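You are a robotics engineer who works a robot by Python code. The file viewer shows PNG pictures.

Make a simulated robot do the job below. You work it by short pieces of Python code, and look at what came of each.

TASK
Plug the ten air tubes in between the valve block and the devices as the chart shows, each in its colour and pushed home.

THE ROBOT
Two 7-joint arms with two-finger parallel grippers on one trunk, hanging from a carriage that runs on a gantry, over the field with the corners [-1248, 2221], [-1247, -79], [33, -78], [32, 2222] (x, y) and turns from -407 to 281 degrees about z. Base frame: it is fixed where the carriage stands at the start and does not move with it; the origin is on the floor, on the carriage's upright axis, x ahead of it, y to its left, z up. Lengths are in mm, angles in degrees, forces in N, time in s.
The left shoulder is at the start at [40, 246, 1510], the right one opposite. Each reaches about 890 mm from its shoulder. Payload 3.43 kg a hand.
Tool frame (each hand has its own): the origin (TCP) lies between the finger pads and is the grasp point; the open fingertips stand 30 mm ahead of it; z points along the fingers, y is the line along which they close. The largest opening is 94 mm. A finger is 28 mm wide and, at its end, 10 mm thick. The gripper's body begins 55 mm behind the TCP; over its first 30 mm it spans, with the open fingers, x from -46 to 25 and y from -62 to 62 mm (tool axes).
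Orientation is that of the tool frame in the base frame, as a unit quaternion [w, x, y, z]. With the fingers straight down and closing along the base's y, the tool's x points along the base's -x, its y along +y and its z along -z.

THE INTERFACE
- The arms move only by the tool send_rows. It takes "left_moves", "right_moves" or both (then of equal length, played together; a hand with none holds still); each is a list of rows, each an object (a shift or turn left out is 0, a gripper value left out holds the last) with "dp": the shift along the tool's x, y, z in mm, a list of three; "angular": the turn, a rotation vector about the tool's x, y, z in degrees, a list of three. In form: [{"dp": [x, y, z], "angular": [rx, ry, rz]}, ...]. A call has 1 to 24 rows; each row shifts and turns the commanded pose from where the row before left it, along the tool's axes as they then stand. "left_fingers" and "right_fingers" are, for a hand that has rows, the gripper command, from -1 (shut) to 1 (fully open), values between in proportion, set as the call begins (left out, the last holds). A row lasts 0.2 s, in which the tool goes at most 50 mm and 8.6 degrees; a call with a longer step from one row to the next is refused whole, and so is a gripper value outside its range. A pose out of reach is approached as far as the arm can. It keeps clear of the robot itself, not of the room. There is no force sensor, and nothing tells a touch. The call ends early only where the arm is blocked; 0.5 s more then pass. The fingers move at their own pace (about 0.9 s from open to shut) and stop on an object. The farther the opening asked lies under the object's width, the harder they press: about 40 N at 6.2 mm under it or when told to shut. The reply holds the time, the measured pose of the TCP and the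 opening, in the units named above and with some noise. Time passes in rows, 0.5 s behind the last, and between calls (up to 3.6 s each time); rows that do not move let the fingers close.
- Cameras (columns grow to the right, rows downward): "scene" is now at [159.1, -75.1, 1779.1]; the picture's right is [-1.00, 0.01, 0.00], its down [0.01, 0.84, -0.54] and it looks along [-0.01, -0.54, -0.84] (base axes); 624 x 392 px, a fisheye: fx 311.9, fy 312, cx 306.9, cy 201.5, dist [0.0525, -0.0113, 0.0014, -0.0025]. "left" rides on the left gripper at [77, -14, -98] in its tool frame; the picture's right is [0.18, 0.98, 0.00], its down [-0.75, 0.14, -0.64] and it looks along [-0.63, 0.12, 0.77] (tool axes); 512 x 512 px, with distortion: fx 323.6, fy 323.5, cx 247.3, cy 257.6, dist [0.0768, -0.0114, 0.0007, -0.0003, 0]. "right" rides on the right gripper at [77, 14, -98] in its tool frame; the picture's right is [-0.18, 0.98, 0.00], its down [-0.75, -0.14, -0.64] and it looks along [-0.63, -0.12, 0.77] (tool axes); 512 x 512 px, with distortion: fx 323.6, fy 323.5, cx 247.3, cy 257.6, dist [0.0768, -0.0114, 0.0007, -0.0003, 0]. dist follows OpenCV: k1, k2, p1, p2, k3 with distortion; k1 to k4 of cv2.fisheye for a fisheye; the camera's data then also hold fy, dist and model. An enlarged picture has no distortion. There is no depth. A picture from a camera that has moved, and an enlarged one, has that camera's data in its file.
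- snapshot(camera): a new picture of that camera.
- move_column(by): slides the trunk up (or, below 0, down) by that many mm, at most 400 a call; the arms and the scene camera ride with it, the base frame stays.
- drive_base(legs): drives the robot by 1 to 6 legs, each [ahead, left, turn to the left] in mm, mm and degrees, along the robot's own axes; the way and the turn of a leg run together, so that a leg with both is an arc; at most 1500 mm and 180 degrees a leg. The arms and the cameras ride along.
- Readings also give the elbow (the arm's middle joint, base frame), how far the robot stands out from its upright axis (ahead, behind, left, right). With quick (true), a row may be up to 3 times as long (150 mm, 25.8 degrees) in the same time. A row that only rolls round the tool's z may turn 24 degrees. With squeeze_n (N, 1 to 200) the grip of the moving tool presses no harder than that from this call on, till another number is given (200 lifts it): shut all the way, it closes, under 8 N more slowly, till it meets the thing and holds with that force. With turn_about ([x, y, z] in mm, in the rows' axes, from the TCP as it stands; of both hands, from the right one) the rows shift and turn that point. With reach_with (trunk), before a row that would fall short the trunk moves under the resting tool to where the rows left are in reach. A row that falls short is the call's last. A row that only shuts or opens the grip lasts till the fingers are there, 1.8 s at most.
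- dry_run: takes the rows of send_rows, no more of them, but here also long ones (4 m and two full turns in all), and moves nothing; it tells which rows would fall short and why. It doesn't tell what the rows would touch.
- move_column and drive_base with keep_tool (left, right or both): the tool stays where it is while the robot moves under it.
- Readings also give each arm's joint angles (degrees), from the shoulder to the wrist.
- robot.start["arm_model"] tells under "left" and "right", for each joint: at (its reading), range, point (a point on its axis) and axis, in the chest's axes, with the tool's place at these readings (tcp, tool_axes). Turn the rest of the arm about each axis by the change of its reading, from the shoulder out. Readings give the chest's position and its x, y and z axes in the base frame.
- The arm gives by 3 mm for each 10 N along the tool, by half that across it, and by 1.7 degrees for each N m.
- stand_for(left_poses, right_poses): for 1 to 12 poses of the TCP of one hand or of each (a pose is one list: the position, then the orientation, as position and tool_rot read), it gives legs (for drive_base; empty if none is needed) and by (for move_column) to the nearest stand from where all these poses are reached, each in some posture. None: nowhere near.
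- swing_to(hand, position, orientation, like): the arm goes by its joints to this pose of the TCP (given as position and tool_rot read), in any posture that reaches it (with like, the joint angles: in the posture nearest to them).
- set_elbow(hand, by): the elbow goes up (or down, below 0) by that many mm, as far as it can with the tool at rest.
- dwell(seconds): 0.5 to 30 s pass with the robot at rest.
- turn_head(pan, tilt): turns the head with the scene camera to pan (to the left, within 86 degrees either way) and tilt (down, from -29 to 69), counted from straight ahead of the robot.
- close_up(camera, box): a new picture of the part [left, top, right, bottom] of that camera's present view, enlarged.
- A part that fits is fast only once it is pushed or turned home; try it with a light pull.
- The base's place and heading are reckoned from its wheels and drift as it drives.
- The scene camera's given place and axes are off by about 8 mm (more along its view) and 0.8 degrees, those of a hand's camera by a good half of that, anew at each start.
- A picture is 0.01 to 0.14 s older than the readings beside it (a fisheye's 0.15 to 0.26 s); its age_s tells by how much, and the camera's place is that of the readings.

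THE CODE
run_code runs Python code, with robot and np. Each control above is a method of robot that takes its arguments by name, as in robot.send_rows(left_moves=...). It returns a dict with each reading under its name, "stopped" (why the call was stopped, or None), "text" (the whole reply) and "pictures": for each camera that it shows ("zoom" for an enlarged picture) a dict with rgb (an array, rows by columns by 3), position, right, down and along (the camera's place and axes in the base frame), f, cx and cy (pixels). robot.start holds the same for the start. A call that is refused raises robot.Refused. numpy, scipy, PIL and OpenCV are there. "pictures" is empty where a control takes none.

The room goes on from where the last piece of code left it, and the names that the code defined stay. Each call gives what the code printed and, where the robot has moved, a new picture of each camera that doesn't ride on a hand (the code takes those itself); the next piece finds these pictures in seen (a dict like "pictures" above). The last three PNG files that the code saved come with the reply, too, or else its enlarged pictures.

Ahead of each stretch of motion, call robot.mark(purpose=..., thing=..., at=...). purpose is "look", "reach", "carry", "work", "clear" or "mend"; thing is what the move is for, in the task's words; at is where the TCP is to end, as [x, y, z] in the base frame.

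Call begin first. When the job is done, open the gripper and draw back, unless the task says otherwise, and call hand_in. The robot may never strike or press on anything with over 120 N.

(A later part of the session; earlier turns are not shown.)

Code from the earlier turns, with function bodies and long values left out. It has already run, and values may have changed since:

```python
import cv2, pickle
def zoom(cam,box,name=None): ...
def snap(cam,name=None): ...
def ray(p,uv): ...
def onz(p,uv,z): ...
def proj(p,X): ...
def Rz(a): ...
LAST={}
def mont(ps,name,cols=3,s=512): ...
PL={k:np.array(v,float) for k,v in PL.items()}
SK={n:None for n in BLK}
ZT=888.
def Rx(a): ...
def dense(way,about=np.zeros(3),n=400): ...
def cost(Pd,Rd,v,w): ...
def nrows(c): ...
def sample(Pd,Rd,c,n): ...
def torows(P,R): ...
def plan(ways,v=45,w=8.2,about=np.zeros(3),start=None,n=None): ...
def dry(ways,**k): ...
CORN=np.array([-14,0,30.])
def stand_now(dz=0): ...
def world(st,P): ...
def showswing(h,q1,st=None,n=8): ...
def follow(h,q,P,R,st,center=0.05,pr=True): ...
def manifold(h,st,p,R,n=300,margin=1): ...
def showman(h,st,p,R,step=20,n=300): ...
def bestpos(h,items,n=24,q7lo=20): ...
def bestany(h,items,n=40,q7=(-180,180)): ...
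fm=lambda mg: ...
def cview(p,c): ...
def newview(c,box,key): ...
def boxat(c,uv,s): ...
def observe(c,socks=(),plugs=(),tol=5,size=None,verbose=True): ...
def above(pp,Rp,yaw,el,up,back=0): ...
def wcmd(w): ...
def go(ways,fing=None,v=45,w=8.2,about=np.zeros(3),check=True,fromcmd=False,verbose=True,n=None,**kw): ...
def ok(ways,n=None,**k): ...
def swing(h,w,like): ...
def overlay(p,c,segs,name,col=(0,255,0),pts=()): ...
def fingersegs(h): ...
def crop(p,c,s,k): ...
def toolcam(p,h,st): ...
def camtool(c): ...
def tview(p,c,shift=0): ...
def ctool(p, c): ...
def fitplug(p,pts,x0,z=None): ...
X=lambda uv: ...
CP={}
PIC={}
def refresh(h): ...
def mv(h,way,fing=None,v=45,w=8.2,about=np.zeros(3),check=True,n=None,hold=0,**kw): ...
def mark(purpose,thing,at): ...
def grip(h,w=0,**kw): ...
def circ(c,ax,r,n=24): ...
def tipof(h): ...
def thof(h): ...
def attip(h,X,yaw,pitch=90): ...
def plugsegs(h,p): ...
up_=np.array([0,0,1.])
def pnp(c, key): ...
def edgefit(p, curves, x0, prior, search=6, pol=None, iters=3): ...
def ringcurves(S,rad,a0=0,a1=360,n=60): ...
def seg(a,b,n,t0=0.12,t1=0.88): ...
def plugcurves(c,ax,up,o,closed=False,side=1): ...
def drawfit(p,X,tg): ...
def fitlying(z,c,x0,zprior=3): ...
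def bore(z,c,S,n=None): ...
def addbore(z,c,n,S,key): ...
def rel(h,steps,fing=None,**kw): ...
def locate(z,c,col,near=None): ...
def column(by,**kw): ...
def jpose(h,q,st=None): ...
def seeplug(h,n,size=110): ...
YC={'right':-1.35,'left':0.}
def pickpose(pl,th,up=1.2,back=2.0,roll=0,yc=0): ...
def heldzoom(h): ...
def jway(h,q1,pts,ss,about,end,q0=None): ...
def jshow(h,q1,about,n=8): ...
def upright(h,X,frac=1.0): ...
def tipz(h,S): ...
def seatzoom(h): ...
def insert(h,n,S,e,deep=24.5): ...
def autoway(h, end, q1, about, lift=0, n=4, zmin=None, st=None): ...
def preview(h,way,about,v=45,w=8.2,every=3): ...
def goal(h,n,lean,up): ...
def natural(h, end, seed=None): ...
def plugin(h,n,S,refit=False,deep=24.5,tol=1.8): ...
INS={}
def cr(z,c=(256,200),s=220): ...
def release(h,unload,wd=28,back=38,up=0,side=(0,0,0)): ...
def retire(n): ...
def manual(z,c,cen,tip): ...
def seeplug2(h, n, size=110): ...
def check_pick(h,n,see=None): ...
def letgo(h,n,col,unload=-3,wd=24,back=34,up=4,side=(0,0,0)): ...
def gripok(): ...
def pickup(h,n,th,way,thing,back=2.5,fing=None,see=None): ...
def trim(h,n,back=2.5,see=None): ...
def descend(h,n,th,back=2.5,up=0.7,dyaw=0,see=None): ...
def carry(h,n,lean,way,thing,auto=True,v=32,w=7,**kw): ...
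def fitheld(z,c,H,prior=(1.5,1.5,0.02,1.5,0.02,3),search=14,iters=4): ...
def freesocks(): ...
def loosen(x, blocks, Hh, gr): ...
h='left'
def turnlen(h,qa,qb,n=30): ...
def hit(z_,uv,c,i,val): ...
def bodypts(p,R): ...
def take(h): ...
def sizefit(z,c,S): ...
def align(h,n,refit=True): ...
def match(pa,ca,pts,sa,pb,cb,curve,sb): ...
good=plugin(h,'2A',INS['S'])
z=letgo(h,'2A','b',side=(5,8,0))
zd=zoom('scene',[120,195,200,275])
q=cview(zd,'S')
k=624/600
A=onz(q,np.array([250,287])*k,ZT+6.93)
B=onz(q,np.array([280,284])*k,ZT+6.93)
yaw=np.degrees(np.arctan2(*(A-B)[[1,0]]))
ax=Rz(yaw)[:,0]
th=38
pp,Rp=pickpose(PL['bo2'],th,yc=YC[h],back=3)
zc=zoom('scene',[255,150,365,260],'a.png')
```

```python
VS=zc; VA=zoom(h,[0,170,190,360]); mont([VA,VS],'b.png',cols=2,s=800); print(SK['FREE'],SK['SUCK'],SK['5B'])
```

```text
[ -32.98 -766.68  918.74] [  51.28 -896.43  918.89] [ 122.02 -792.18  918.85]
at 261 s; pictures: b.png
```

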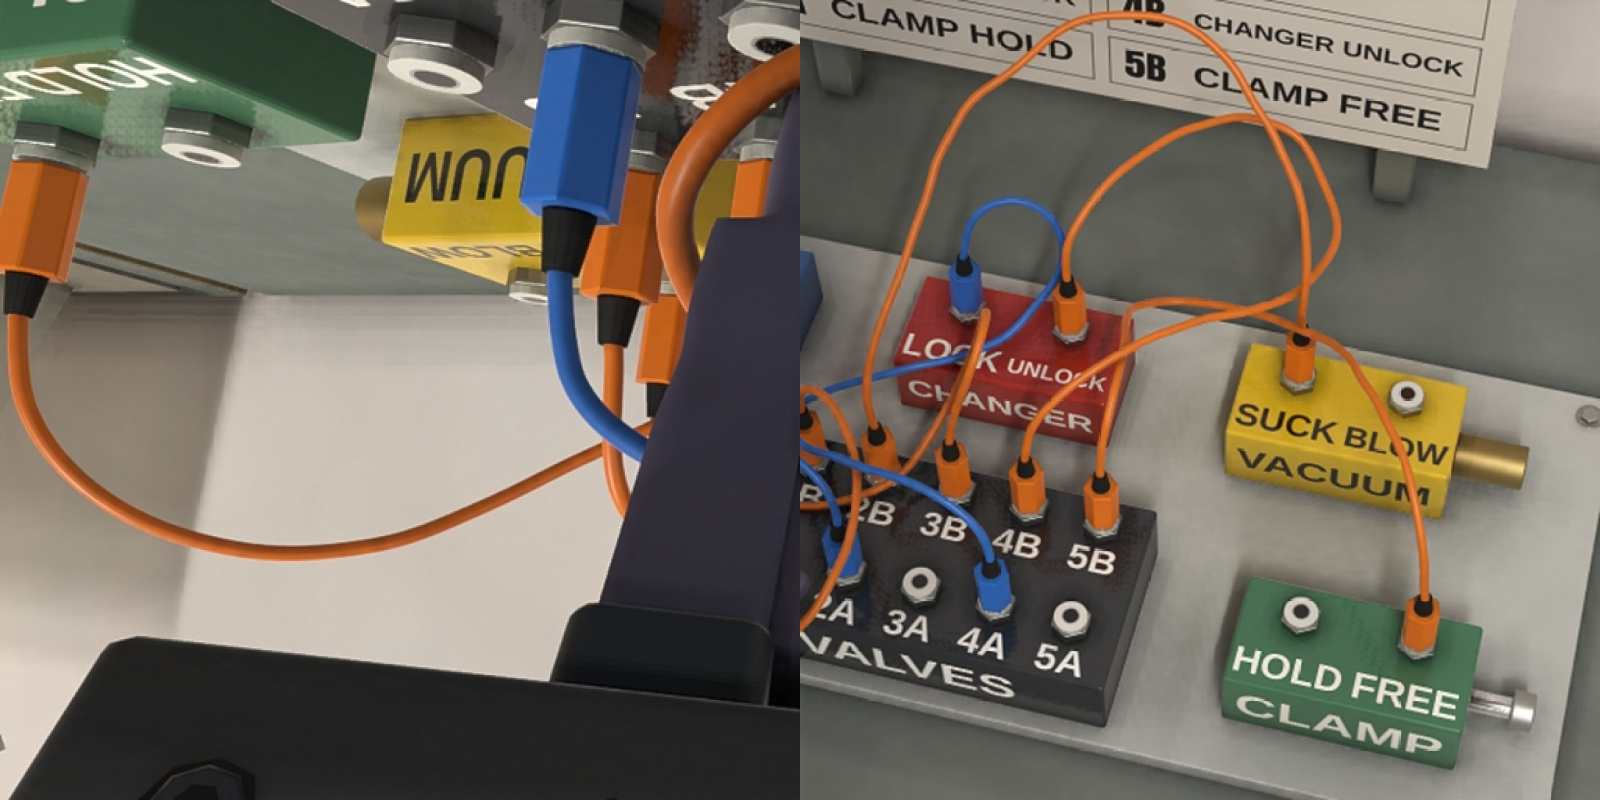

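```python
def match(pa,ca,pts,sa,pb,cb,curve,sb,rng=(40,600)):
    A=cview(pa,ca); B=cview(pb,cb); cur=np.array(curve,float)*sb; t=np.linspace(0,len(cur)-1,400); cur=np.stack([np.interp(t,np.arange(len(cur)),cur[:,i]) for i in(0,1)],1); out=[]
    for uv in pts:
        o,d=ray(A,np.array(uv,float)*sa); ts=np.arange(rng[0],rng[1],0.5); Xs=o+ts[:,None]*d; U=proj(B,Xs); D=np.linalg.norm(U[:,None]-cur[None],axis=2).min(1)
        loc=[i for i in range(1,len(D)-1) if D[i]<=D[i-1] and D[i]<D[i+1] and D[i]<5]
        print(uv,[(Xs[i].round().tolist(),round(float(D[i]),1),round(ts[i])) for i in loc])
free=[(1424,600),(1424,560),(1415,490),(1395,430),(1370,385),(1345,350),(1300,328),(1250,312),(1200,303),(1160,302),(1132,312),(1122,350),(1110,410),(1102,475)]
match(VA,'L',[(18,320),(25,400),(70,480),(160,533),(290,555),(400,540),(500,500),(590,455),(640,428)],512/800,VS,'S',[(u-800,v) for u,v in free],624/800)
```

```text
(18, 320) [([-34.0, -769.0, 956.0], 0.5, 401)]
(25, 400) [([-31.0, -773.0, 974.0], 0.5, 400)]
(70, 480) [([-25.0, -783.0, 991.0], 0.2, 399)]
(160, 533) [([-16.0, -802.0, 1001.0], 0.8, 401)]
(290, 555) [([-1.0, -826.0, 1004.0], 0.7, 404)]
(400, 540) [([13.0, -848.0, 997.0], 0.4, 406)]
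(500, 500) [([114.0, -779.0, 988.0], 0.3, 286), ([24.0, -869.0, 983.0], 0.4, 413)]
(590, 455) [([118.0, -797.0, 977.0], 0.3, 297), ([39.0, -885.0, 967.0], 0.5, 416)]
(640, 428) [([121.0, -808.0, 969.0], 0.4, 304), ([48.0, -894.0, 957.0], 0.5, 418)]
at 261 s; pictures: none, as the robot has not moved
```

```python
pre=above(pp,Rp,PL['bo2'][2],th+1,32+70); refresh(h); print(CP[h][0]+CP[h][1]@CORN)
q1=natural(h,pre,[-8,44,6,48,0,-80,-56])
way=jway(h,q1,[[268,-680,985],[390,-635,992],[550,-632,978]],[.08,.42,.85],CORN,pre)
preview(h,way,CORN,every=2)
```

```text
[ 242.41 -716.63  964.51]
posture [ -9.  42.  19.  46.  -1. -82. -59.] margin 33.0
   0 pt [ 242. -717.  965.] cam [ 318. -567. 1008.] wrist [ 319. -587. 1125.] q [-10.   5.  54.  83. -49. -37.  -0.]
   2 pt [ 279. -672.  986.] cam [ 356. -532. 1053.] wrist [ 337. -560. 1167.] q [-17.   6.  54.  94. -55. -45.   5.]
   4 pt [ 336. -645.  991.] cam [ 407. -523. 1090.] wrist [ 361. -561. 1193.] q [-22.  13.  53.  96. -61. -53.   8.]
   6 pt [ 395. -635.  992.] cam [ 452. -533. 1120.] wrist [ 381. -578. 1205.] q [-24.  21.  52.  93. -66. -61.   7.]
   8 pt [ 452. -633.  989.] cam [ 485. -559. 1142.] wrist [ 397. -612. 1202.] q [-21.  28.  49.  83. -69. -72.   5.]
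   10 pt [ 511. -632.  983.] cam [ 514. -587. 1150.] wrist [ 414. -643. 1181.] q [-20.  36.  41.  72. -63. -78.  -3.]
   12 pt [ 573. -633.  973.] cam [ 544. -618. 1144.] wrist [ 439. -673. 1143.] q [-15.  46.  25.  55. -51. -78. -11.]
   14 pt [ 611. -636.  964.] cam [ 564. -639. 1130.] wrist [ 459. -694. 1113.] q [ -4.  50.   8.  37. -40. -75. -21.]
14 rows (True, 'every row is in reach')
at 261 s; pictures: scene
```

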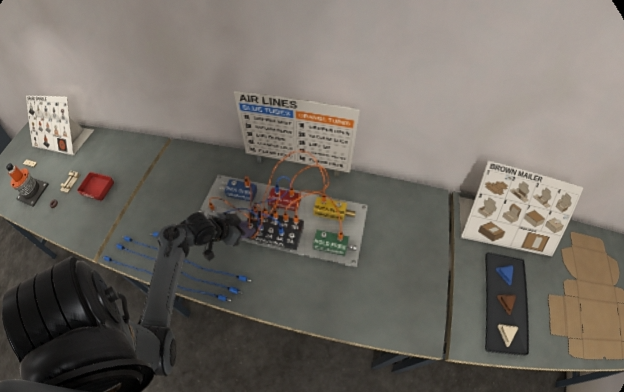

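```python
mark('reach','blue tube 2A - VACUUM BLOW, free plug',pp)
r=mv(h,way,about=CORN)
if r and not r['stopped']:
    column(-72)
    pl_,cc,z,im=seeplug2(h,'bo2'); mont([PIC[h],im],'a.png',cols=2)
```

```text
STOPPED stopped in row 8 (left hand): the arm was blocked; the commanded pose is now the measured one t: 263.8
left_position: [374.7, -658.1, 1024.2]
left_tool_rot: [0.173, 0.928, 0.328, -0.038]
left_width: 21.9
left_joint angles: [-21.7, 17.6, 51.9, 93.2, -55.9, -57.0, 0.2]
left_elbow: [359.0, -257.8, 1245.5]
right_position: [-482.4, -155.8, 1115.1]
right_tool_rot: [0.017, 0.979, 0.066, -0.191]
right_width: 60.5
right_joint angles: [-13.2, 5.4, 17.1, 121.9, -49.9, -92.2, 79.8]
right_elbow: [-195.3, 106.0, 1209.2]
left joints allow a turn about the tool's z of: [230.0, -360.0]
trunk travel left (down, up): [-699.0, 82.0]
robot x, y, heading: [29.0, -74.1, -128.1]
stands out: [423.0, 136.0, 668.0, 412.0]
chest position: [27.3, -76.2, 1546.4]
chest axes: [[-0.6155, -0.7881, 0.0031], [0.7881, -0.6155, -0.0002], [0.002, 0.0023, 1.0]]
head pan, tilt: [51.9, 55.1]
stopped in row 8 (left hand): the arm was blocked; the commanded pose is now the measured one
left 14 rows t=263.8 err [-221.8  -16.7   31.2] [-44.8   45.02   8.17] cam-read [ 0.7 -0.1  0.3] w 21.9 q [-22, 18, 52, 93, -56, -57, 0]
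at 264 s; pictures: scene
```

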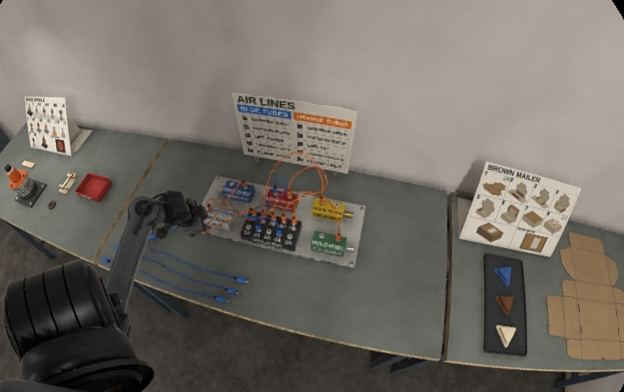

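```python
refresh(h); za=zoom('scene',[170,160,310,300],'b.png'); zb=zoom(h,[150,120,400,370]); mont([PIC[h],zb],'a.png',cols=2,s=700); print(CP[h][0]+CP[h][1]@CORN, CP[h][1])
```

```text
[ 365.73 -676.87  998.96] [[ 0.78  0.62  0.04]
 [ 0.59 -0.73 -0.35]
 [-0.18  0.29 -0.94]]
at 264 s; pictures: b.png, a.png
```

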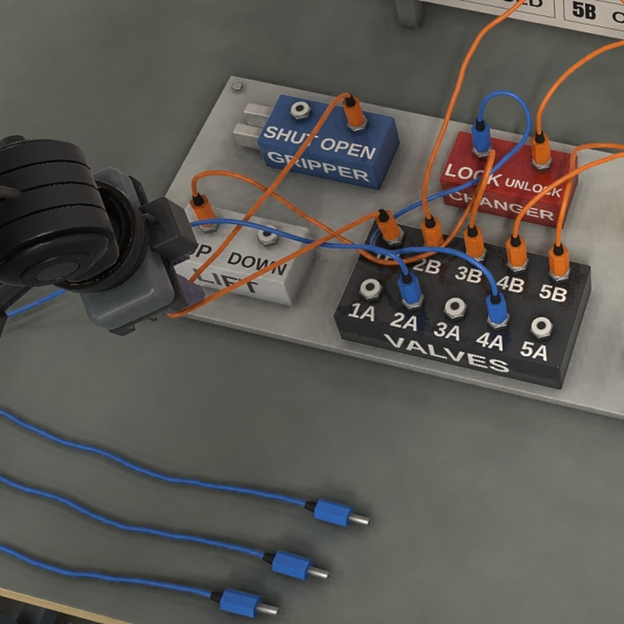

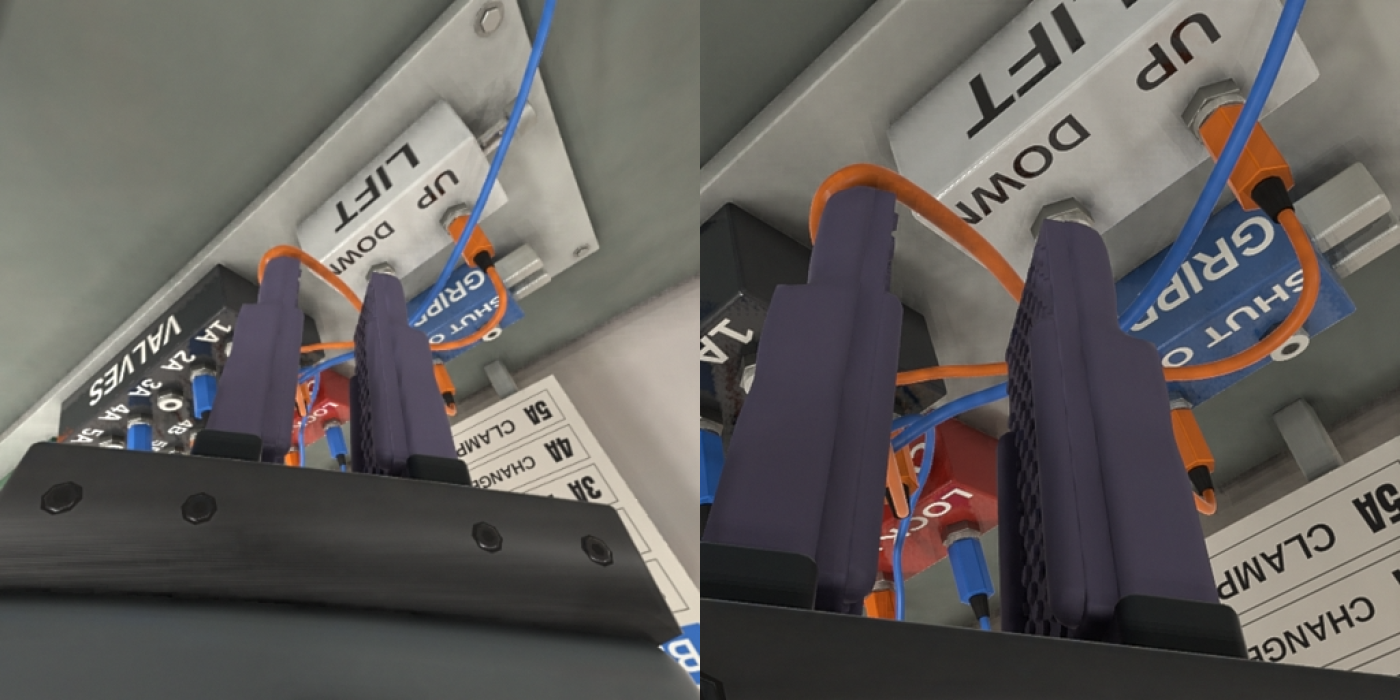

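```python
z1=zoom(h,[170,160,260,250]); qs_=cview(snap('scene'),'S')
z2=zoom('scene',boxat('S',proj(qs_,SK['1B']+[0,0,15])[0],50)); z3=zoom('scene',boxat('S',proj(qs_,SK['OPEN']+[0,0,15])[0],50)); z4=zoom('scene',boxat('S',proj(qs_,CP[h][0]+CP[h][1]@[0,-12,25])[0],50))
mont([z1,z4,z2,z3],'a.png',cols=2,s=700); print(SK['OPEN'],SK['1B'])
```

```text
[ 337.18 -896.05  918.76] [ 266.   -792.04  918.85]
at 264 s; pictures: a.png
```

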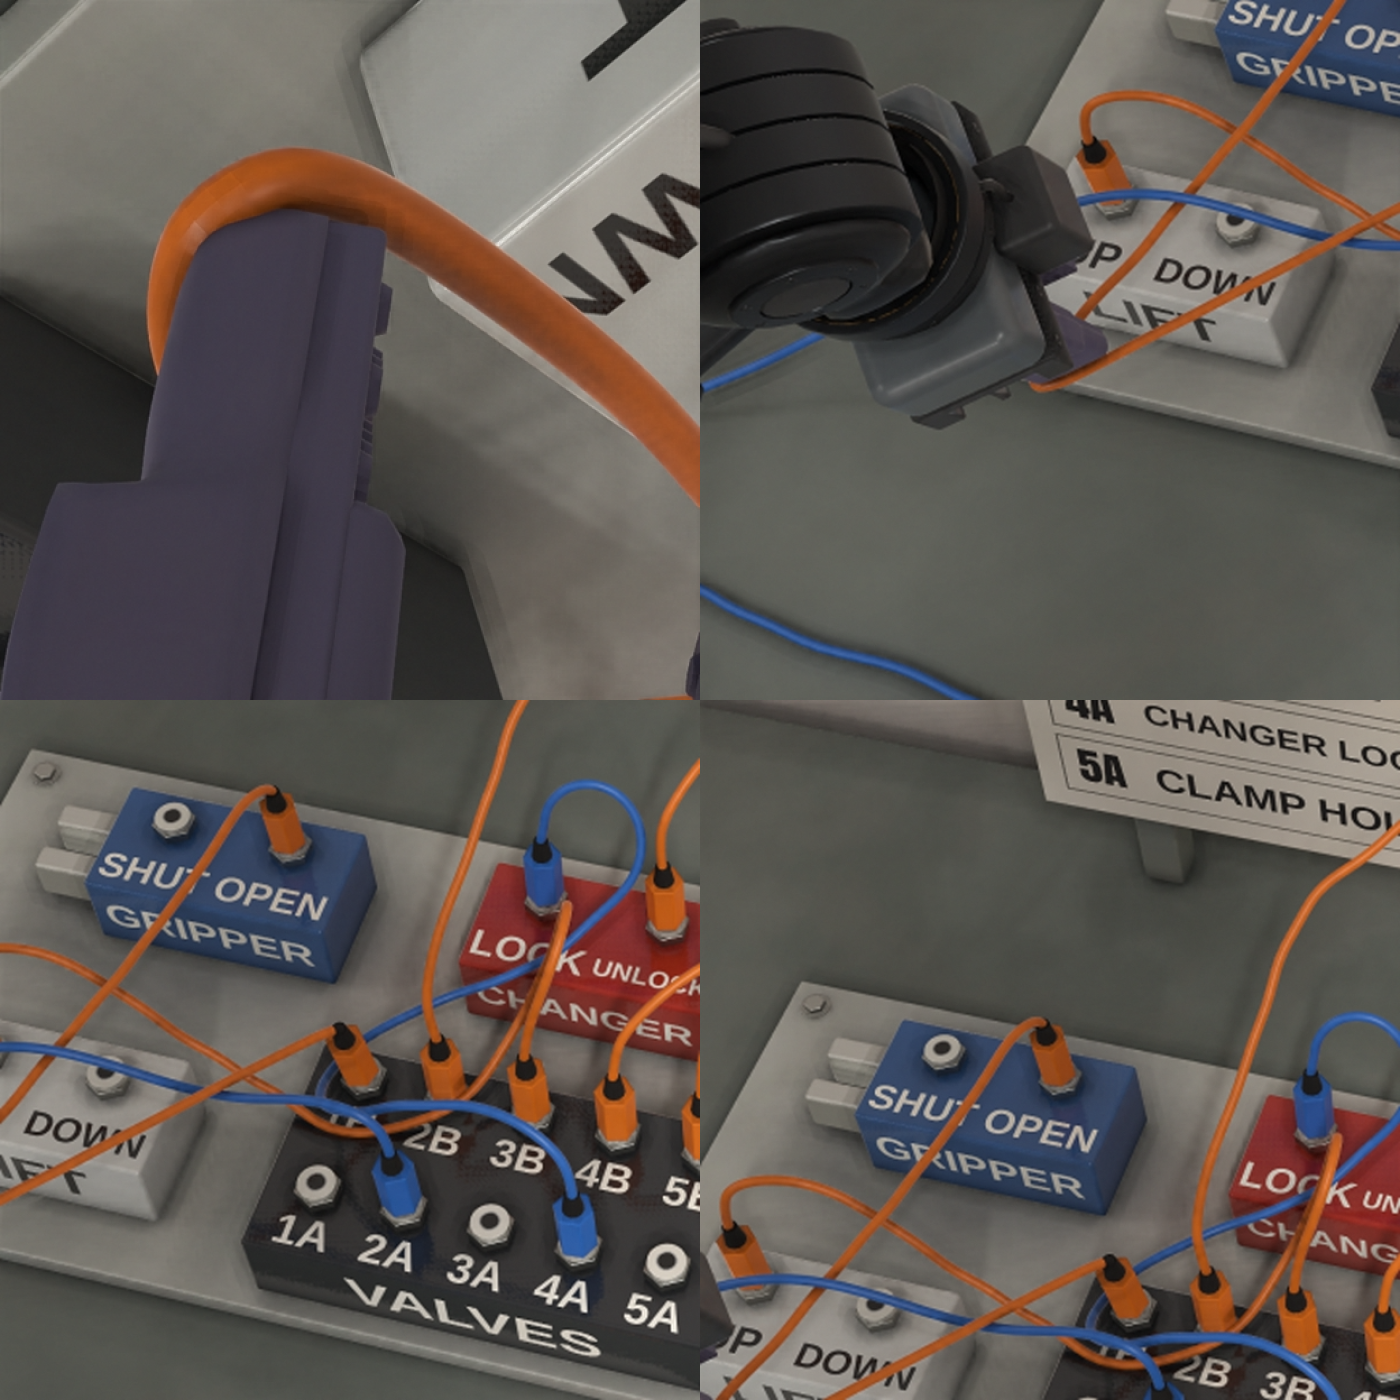

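```python
p,R=CP[h]; FT=np.array([14,-12,30.]); f0=p+R@FT; print(f0)
R2=cv2.Rodrigues(np.radians(-20)*np.array([0.94,-0.33,0]))[0]@R; print(R2[:,2])
f1=f0+np.array([-16,-44,22]); f2=f0+np.array([-20,-55,62])
R1=cv2.Rodrigues(np.radians(-8)*np.array([0.94,-0.33,0]))[0]@R
for f in (f0,f1,f2): print('tube length needed',round(np.linalg.norm(f-(SK['1B']+[0,0,40]))+np.linalg.norm(f-(SK['OPEN']+[0,0,40]))))
mark('mend','orange tube 1B - GRIPPER OPEN, caught on a finger',f2-R2@FT)
r=mv(h,[(f1-R1@FT,R1),(f2-R2@FT,R2)],about=FT,v=14,w=4)
za=zoom('scene',[170,160,310,300]); mont([PIC[h],za],'a.png',cols=2,s=700); print(LAST['chest axes'])
```

```text
[ 380.19 -651.5   990.27]
[-0.06 -0.63 -0.78]
tube length needed 434
tube length needed 357
tube length needed 370
left 8 rows t=266.0 err [ 2.8  6.5 -4.7] [ 2.42 -1.53 -0.25] cam-read [-0.2 -0.6 -1.9] w 23.0 q [-23, 14, 55, 101, -49, -46, -4]
[[-0.6157, -0.788, 0.0], [0.788, -0.6157, -0.0001], [0.0001, 0.0, 1.0]]
at 266 s; pictures: scene, a.png
```

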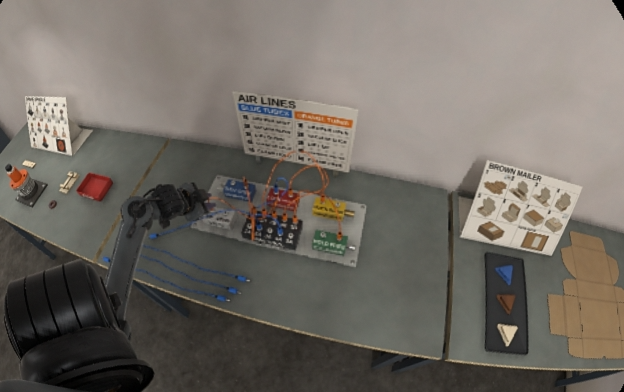

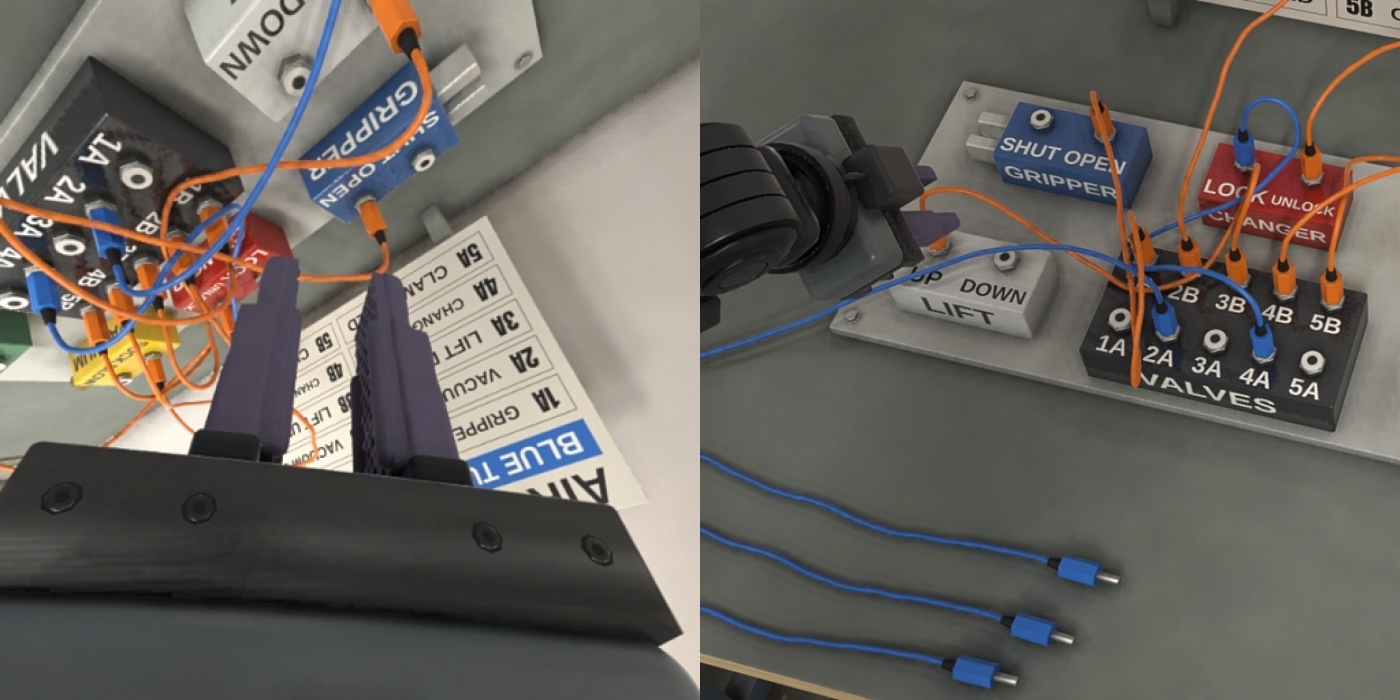

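```python
q=cview(PIC[h],'L'); qs_=cview(snap('scene'),'S'); ims=[]
for n in ('OPEN','1B','2A'):
    ims.append(zoom(h,boxat('L',proj(q,SK[n]+[0,0,12])[0],85)))
for n in ('OPEN','1B'):
    ims.append(zoom('scene',boxat('S',proj(qs_,SK[n]+[0,0,15])[0],50)))
ims.append(zoom(h,[0,60,260,320]))
mont(ims,'a.png',cols=3,s=600)
```

```text
at 266 s; pictures: a.png
```

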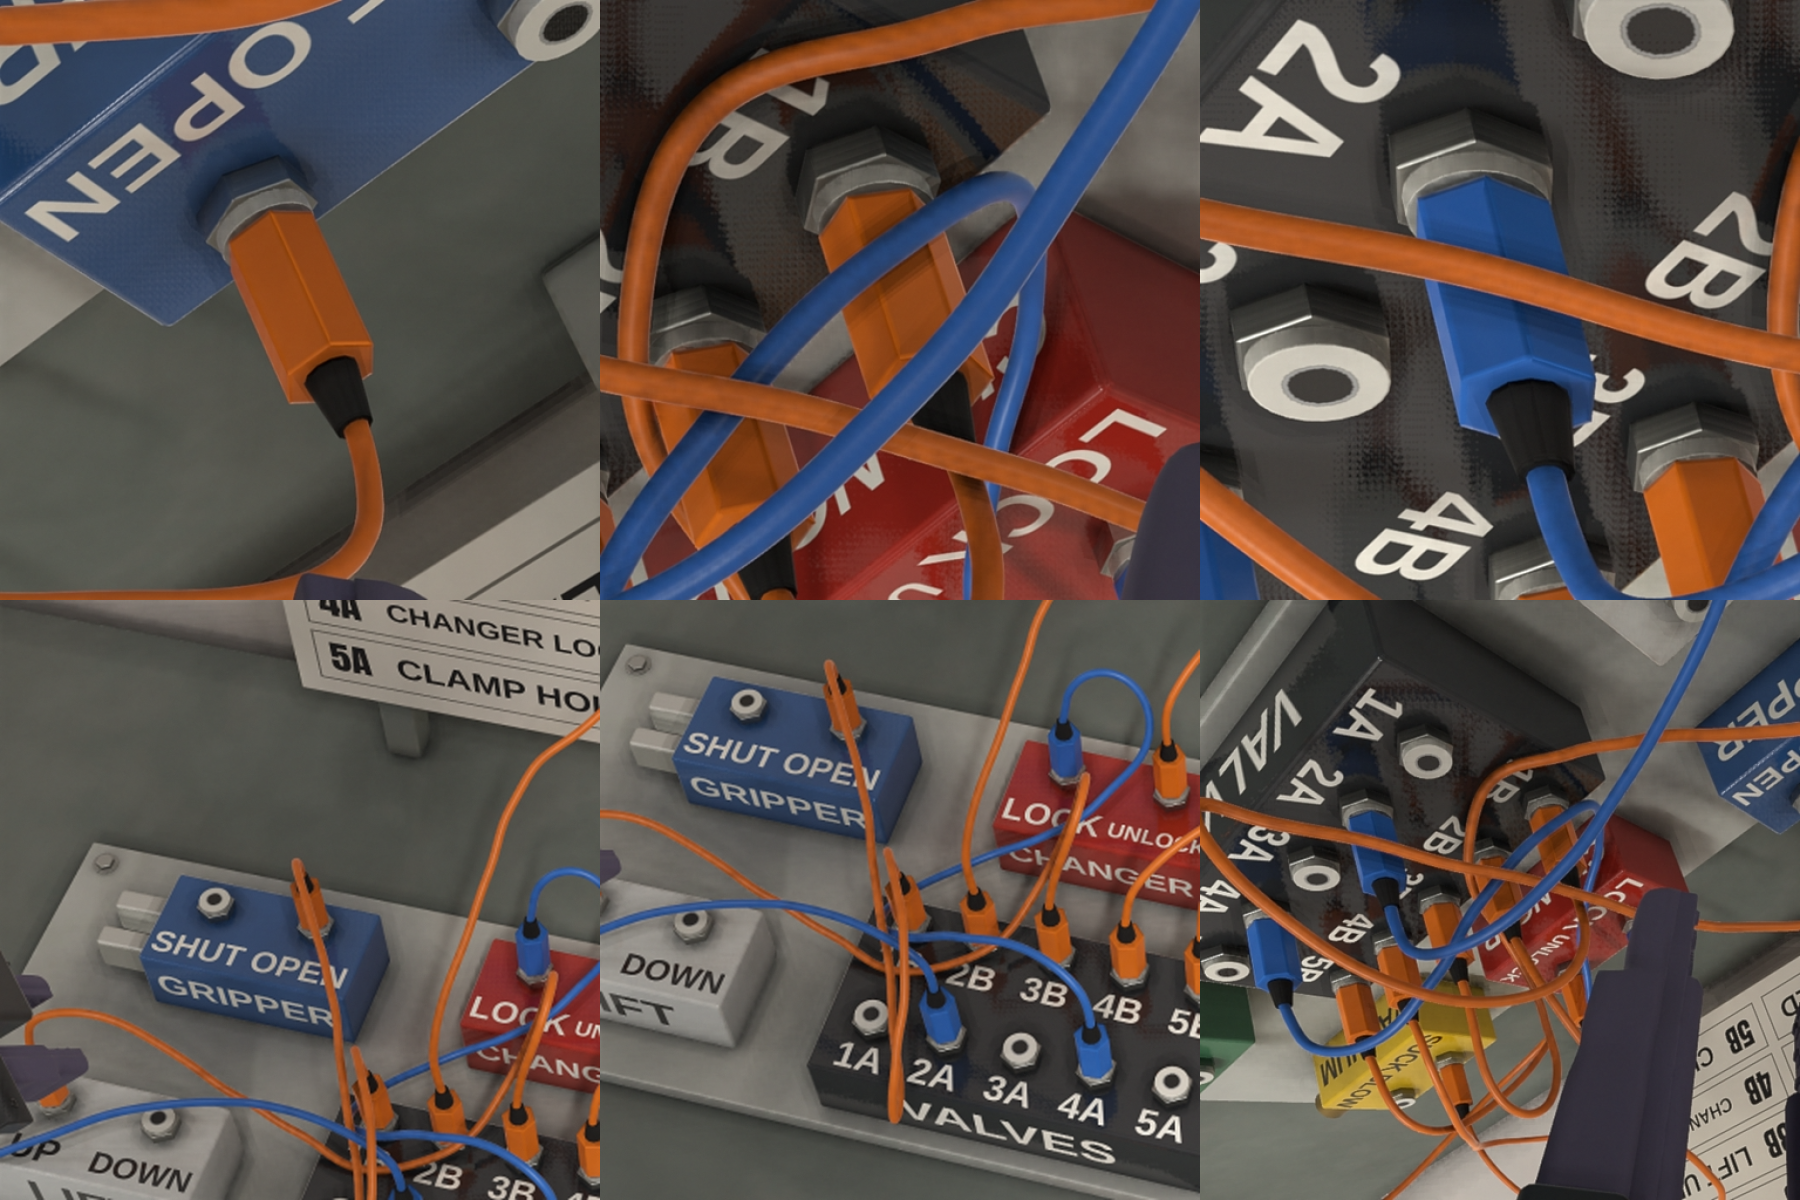

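```python
def seatsegs(n,d=np.zeros(3)):
    S=SK[n]+d; return [circ(S,up_,7.8),circ(S+[0,0,26],up_,8),circ(S+[0,0,36],up_,2.8),np.array([S,S+[0,0,36]])]
ovs=[overlay(ims[0],'L',seatsegs('OPEN'),None),overlay(ims[1],'L',seatsegs('1B')+seatsegs('2B'),None),overlay(ims[2],'L',seatsegs('2A'),None),overlay(ims[4],'S',seatsegs('OPEN')+seatsegs('1B')+seatsegs('2B')+seatsegs('LOCK'),None)]
mont(ovs,'a.png',cols=2,s=750)
```

```text
at 266 s; pictures: a.png
```

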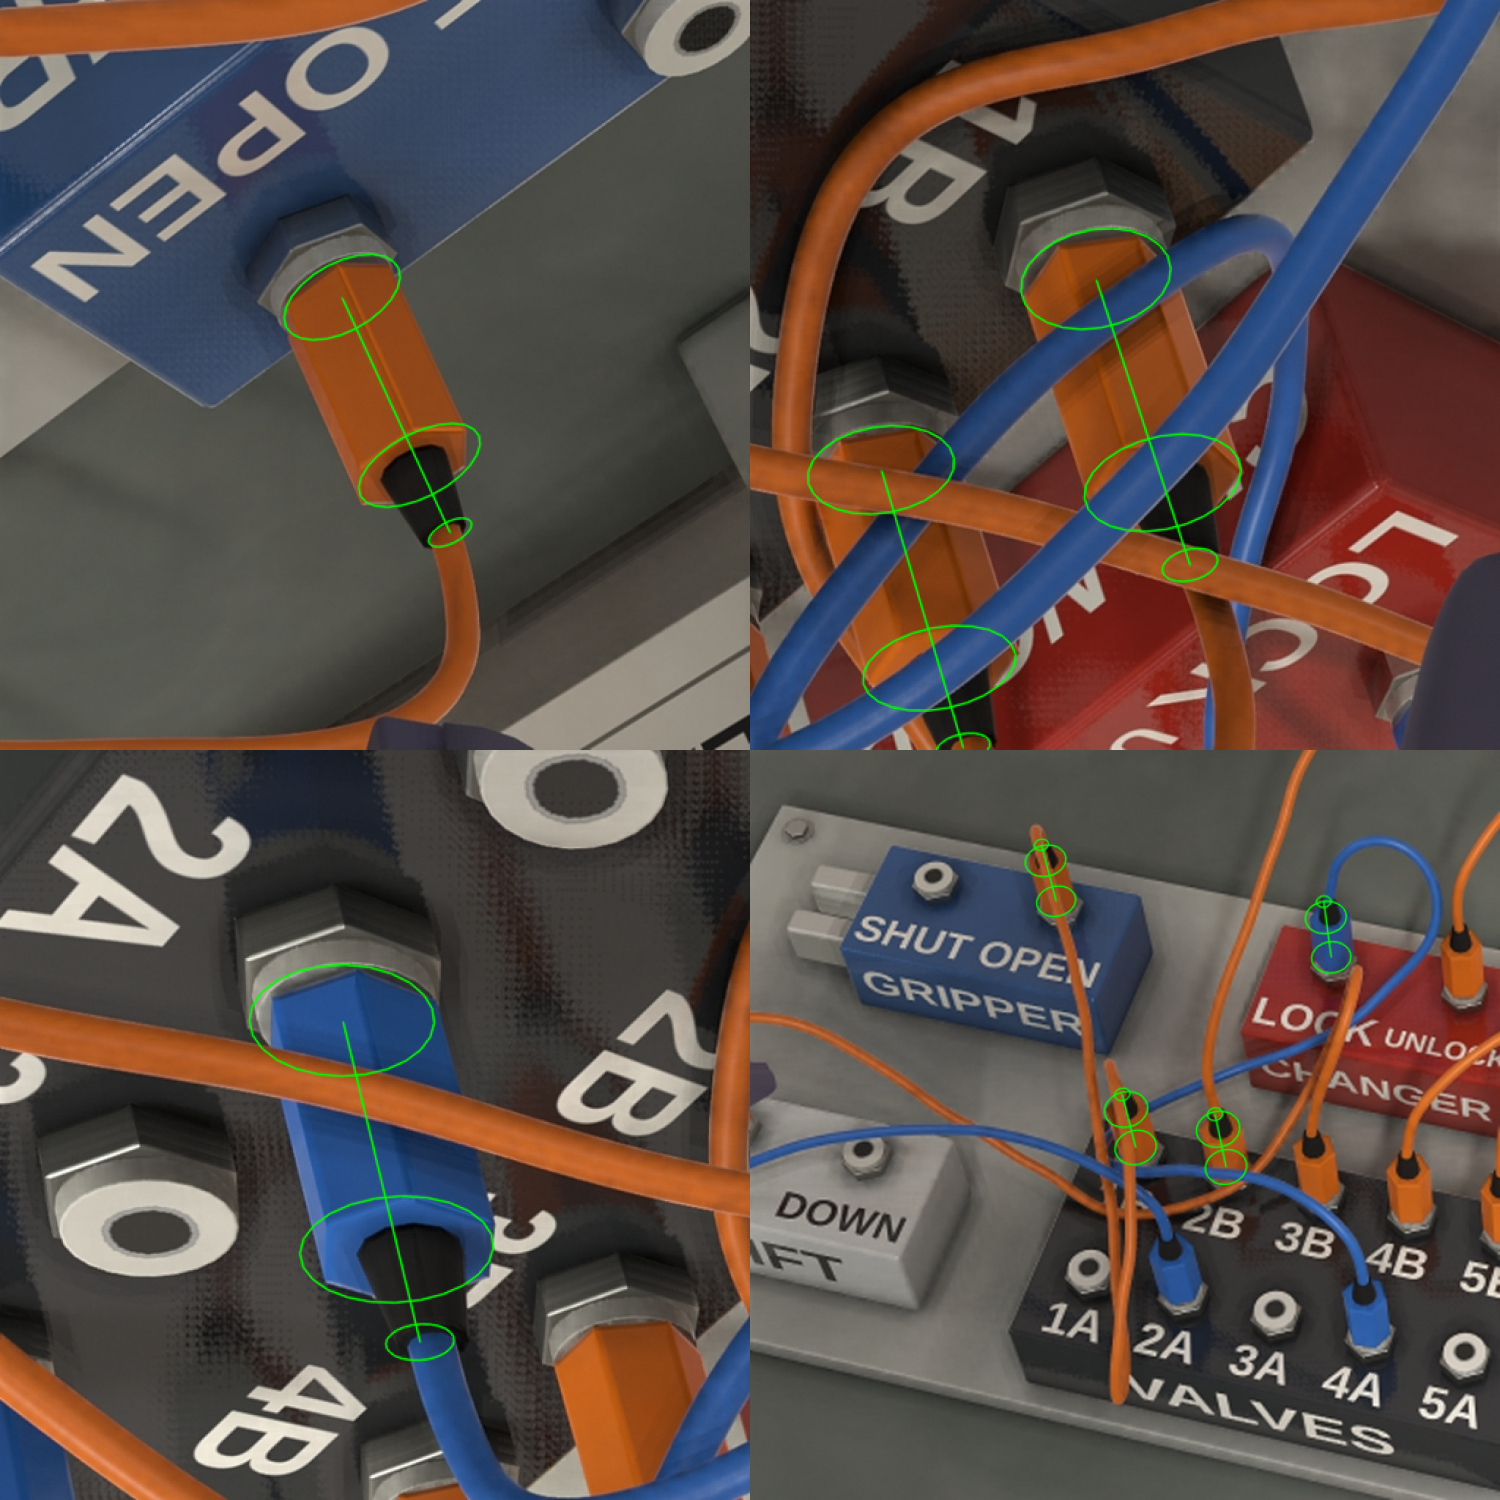

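```python
zd=zoom('scene',[120,195,200,275],'a.png'); print(locate(zd,'S','b',near=PL['bo2']))
refresh(h); print(CP[h][0]+CP[h][1]@CORN)
q1=natural(h,pre,[-8,44,6,48,0,-80,-56])
way=jway(h,q1,[[430,-690,1045],[545,-648,1005]],[.3,.75],CORN,pre)
preview(h,way,CORN,every=2)
```

```text
[(array([ 620.44, -627.23,   29.47]), np.float64(0.44), array([150.,  39.]))]
[ 350.45 -720.16 1064.09]
posture [-11.  42.  20.  47.  -2. -82. -59.] margin 33.0
   0 pt [ 350. -720. 1064.] cam [ 424. -577. 1129.] wrist [ 370. -582. 1235.] q [-23.  14.  55. 101. -48. -46.  -4.]
   2 pt [ 397. -702. 1054.] cam [ 462. -572. 1148.] wrist [ 392. -589. 1243.] q [-25.  19.  56.  98. -54. -53.  -4.]
   4 pt [ 450. -682. 1039.] cam [ 497. -574. 1166.] wrist [ 410. -605. 1242.] q [-26.  25.  55.  93. -58. -62.  -6.]
   6 pt [ 496. -664. 1025.] cam [ 519. -583. 1176.] wrist [ 421. -625. 1229.] q [-25.  30.  52.  86. -59. -72.  -9.]
   8 pt [ 540. -649. 1007.] cam [ 537. -599. 1173.] wrist [ 431. -647. 1199.] q [-25.  37.  44.  76. -54. -77. -14.]
   10 pt [ 586. -640.  981.] cam [ 554. -624. 1151.] wrist [ 448. -678. 1149.] q [-18.  45.  28.  57. -46. -79. -18.]
   12 pt [ 611. -636.  964.] cam [ 564. -639. 1130.] wrist [ 459. -694. 1113.] q [ -7.  49.  12.  40. -37. -77. -25.]
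12 rows (True, 'every row is in reach')
at 266 s; pictures: scene, a.png
```

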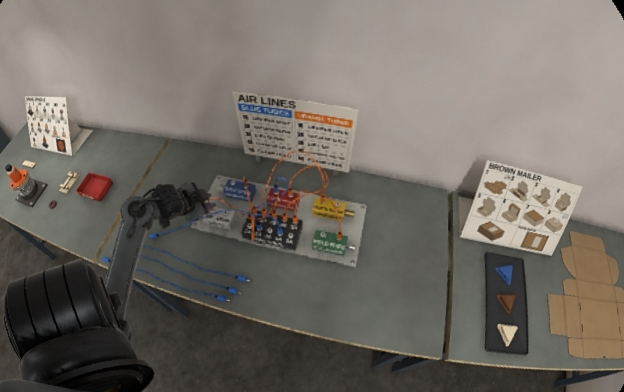

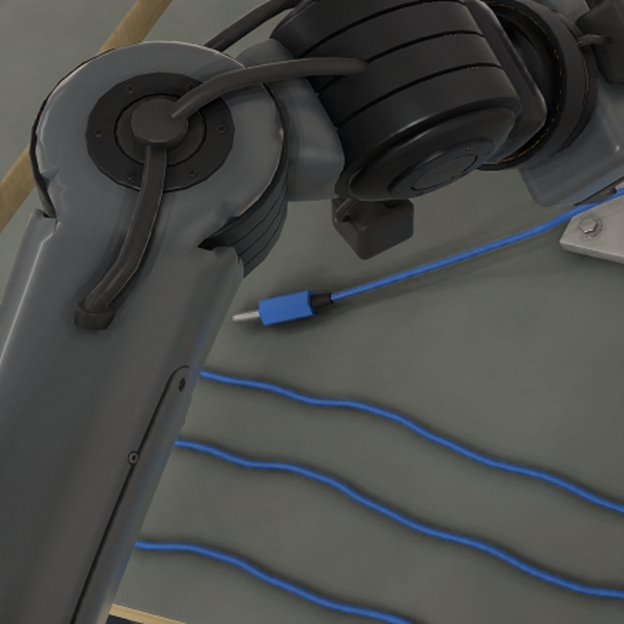

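```python
PL['bo2']=np.array([620.4,-627.2,29.5]); th=38; pp,Rp=pickpose(PL['bo2'],th,yc=YC[h],back=3)
showman(h,stand_now(-88),pp,Rp,step=40)
pre=above(pp,Rp,PL['bo2'][2],th+1,33+88); q1=natural(h,pre,[-8,44,6,48,0,-80,-56])
way=jway(h,q1,[[435,-688,1050],[550,-644,1018]],[.3,.75],CORN,pre)
mark('reach','blue tube 2A - VACUUM BLOW, free plug',pp)
r=mv(h,way,about=CORN,fing=26)
if r and not r['stopped']:
    column(-88)
    pl_,cc,z,im=seeplug2(h,'bo2'); mont([PIC[h],im],'a.png',cols=2)
```

```text
[  1.  43.  15.  30.   3. -80. -60.] m 28 elbow [ 364. -432. 1215.]
    [  1.  44.  15.  30.  -1. -80. -56.] m 28 elbow [ 366. -433. 1218.]
posture [ -9.  43.  24.  45.  -3. -88. -57.] margin 27.0
left 12 rows t=268.9 err [2.1 0.6 0.5] [-0.17  0.16  0.2 ] cam-read [-1.1  0.5 -0. ] w 25.8 q [-3, 51, 16, 33, -43, -80, -20]
column t 270.5 [29.1, -74.9, 1456.9] None
bo2 at [ 618.8 -627.2] yaw 29.0 z edge 866.5 fit 0.82
at 271 s; pictures: scene, a.png
```

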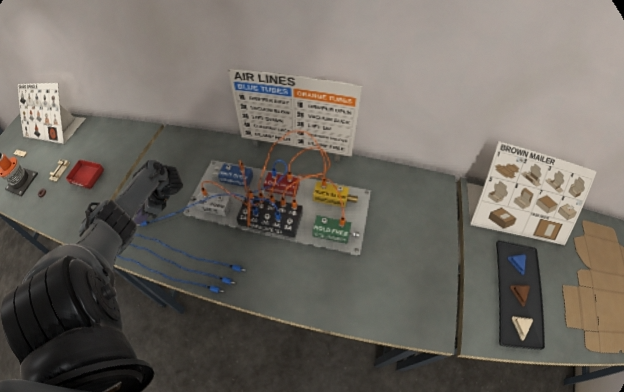

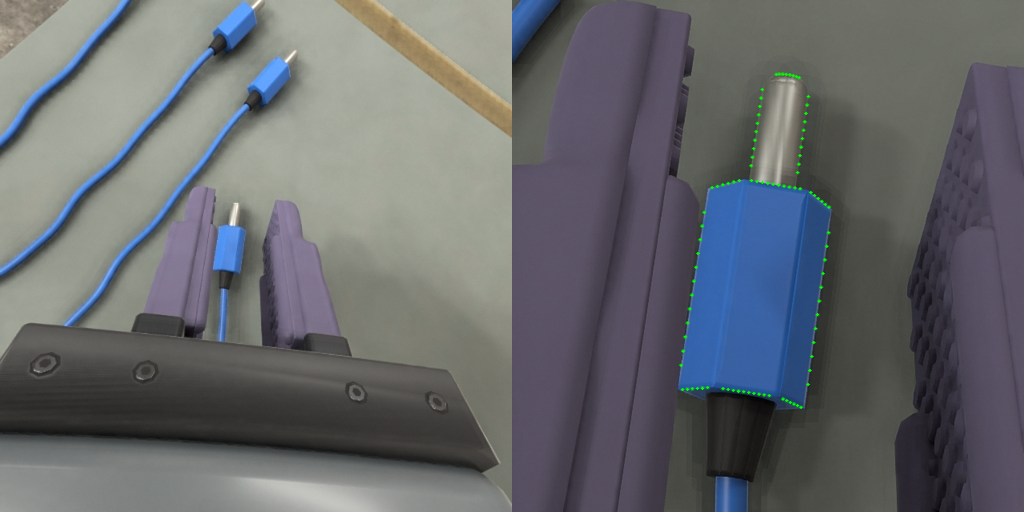

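```python
def pitchof(h,n):
    pl,cc,z,im=seeplug2(h,n); q=cview(z,h[0].upper()); out=[]
    def cur(y):
        R=Rz(y[3])@cv2.Rodrigues(np.radians([0,y[4],0]))[0]; return plugcurves(y[:3],R[:,0],R[:,2],q['position'])
    for p0 in (0,7,13):
        x,tg,fr=edgefit(q,cur,np.r_[cc,pl[2],p0],np.array([3,3,3,3.,6]),search=8,iters=4); out.append((x[[2,4]].round(1).tolist(),round(fr,2)))
    print('z,pitch',out)
o=descend(h,'bo2',th,back=3.0,see=seeplug2); pitchof(h,'bo2')
ims=list(o); g=gripok(); print(INS['d'],g)
if g: ims.append(take(h))
mont(ims+[PIC[h]],'a.png',cols=4,s=420); zc=zoom('scene',[175,130,365,320],'b.png')
```

```text
bo2 at [ 618.8 -627.2] yaw 29.0 z edge 866.6 fit 0.83
left 6 rows t=271.9 err [ 0.1 -1.5  0.7] [-0.4   0.24  0.2 ] cam-read [-1.8 -0.4  0.5] w 25.8 q [6, 48, 5, 21, -26, -74, -32]
bo2 at [ 619.5 -628.7] yaw 30.7 z edge 870.1 fit 0.62
corner vs plug: along -3.4 side 0.2 below axis 7.4 yaw off -1.4
bo2 at [ 619.3 -630.2] yaw 29.0 z edge 867.4 fit 0.92
z,pitch [([867.7, 0.3], 0.92), ([867.5, 3.1], 0.81), ([867.8, 14.0], 0.46)]
(np.float64(-3.3747292997348572), np.float64(0.16483817206750365), np.float64(7.39260872805653)) True
grip t 272.7 w 14.4 moved [-0.2  1.3 -0.8] None
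held {'c': array([-6.18,  1.25, 27.96]), 'ax': array([ 0.62, -0.  ,  0.78])} [-0.12 -0.2   0.    0.26 -0.   -0.58] 0.72 | free depth -2.16
at 273 s; pictures: scene, a.png, b.png
```

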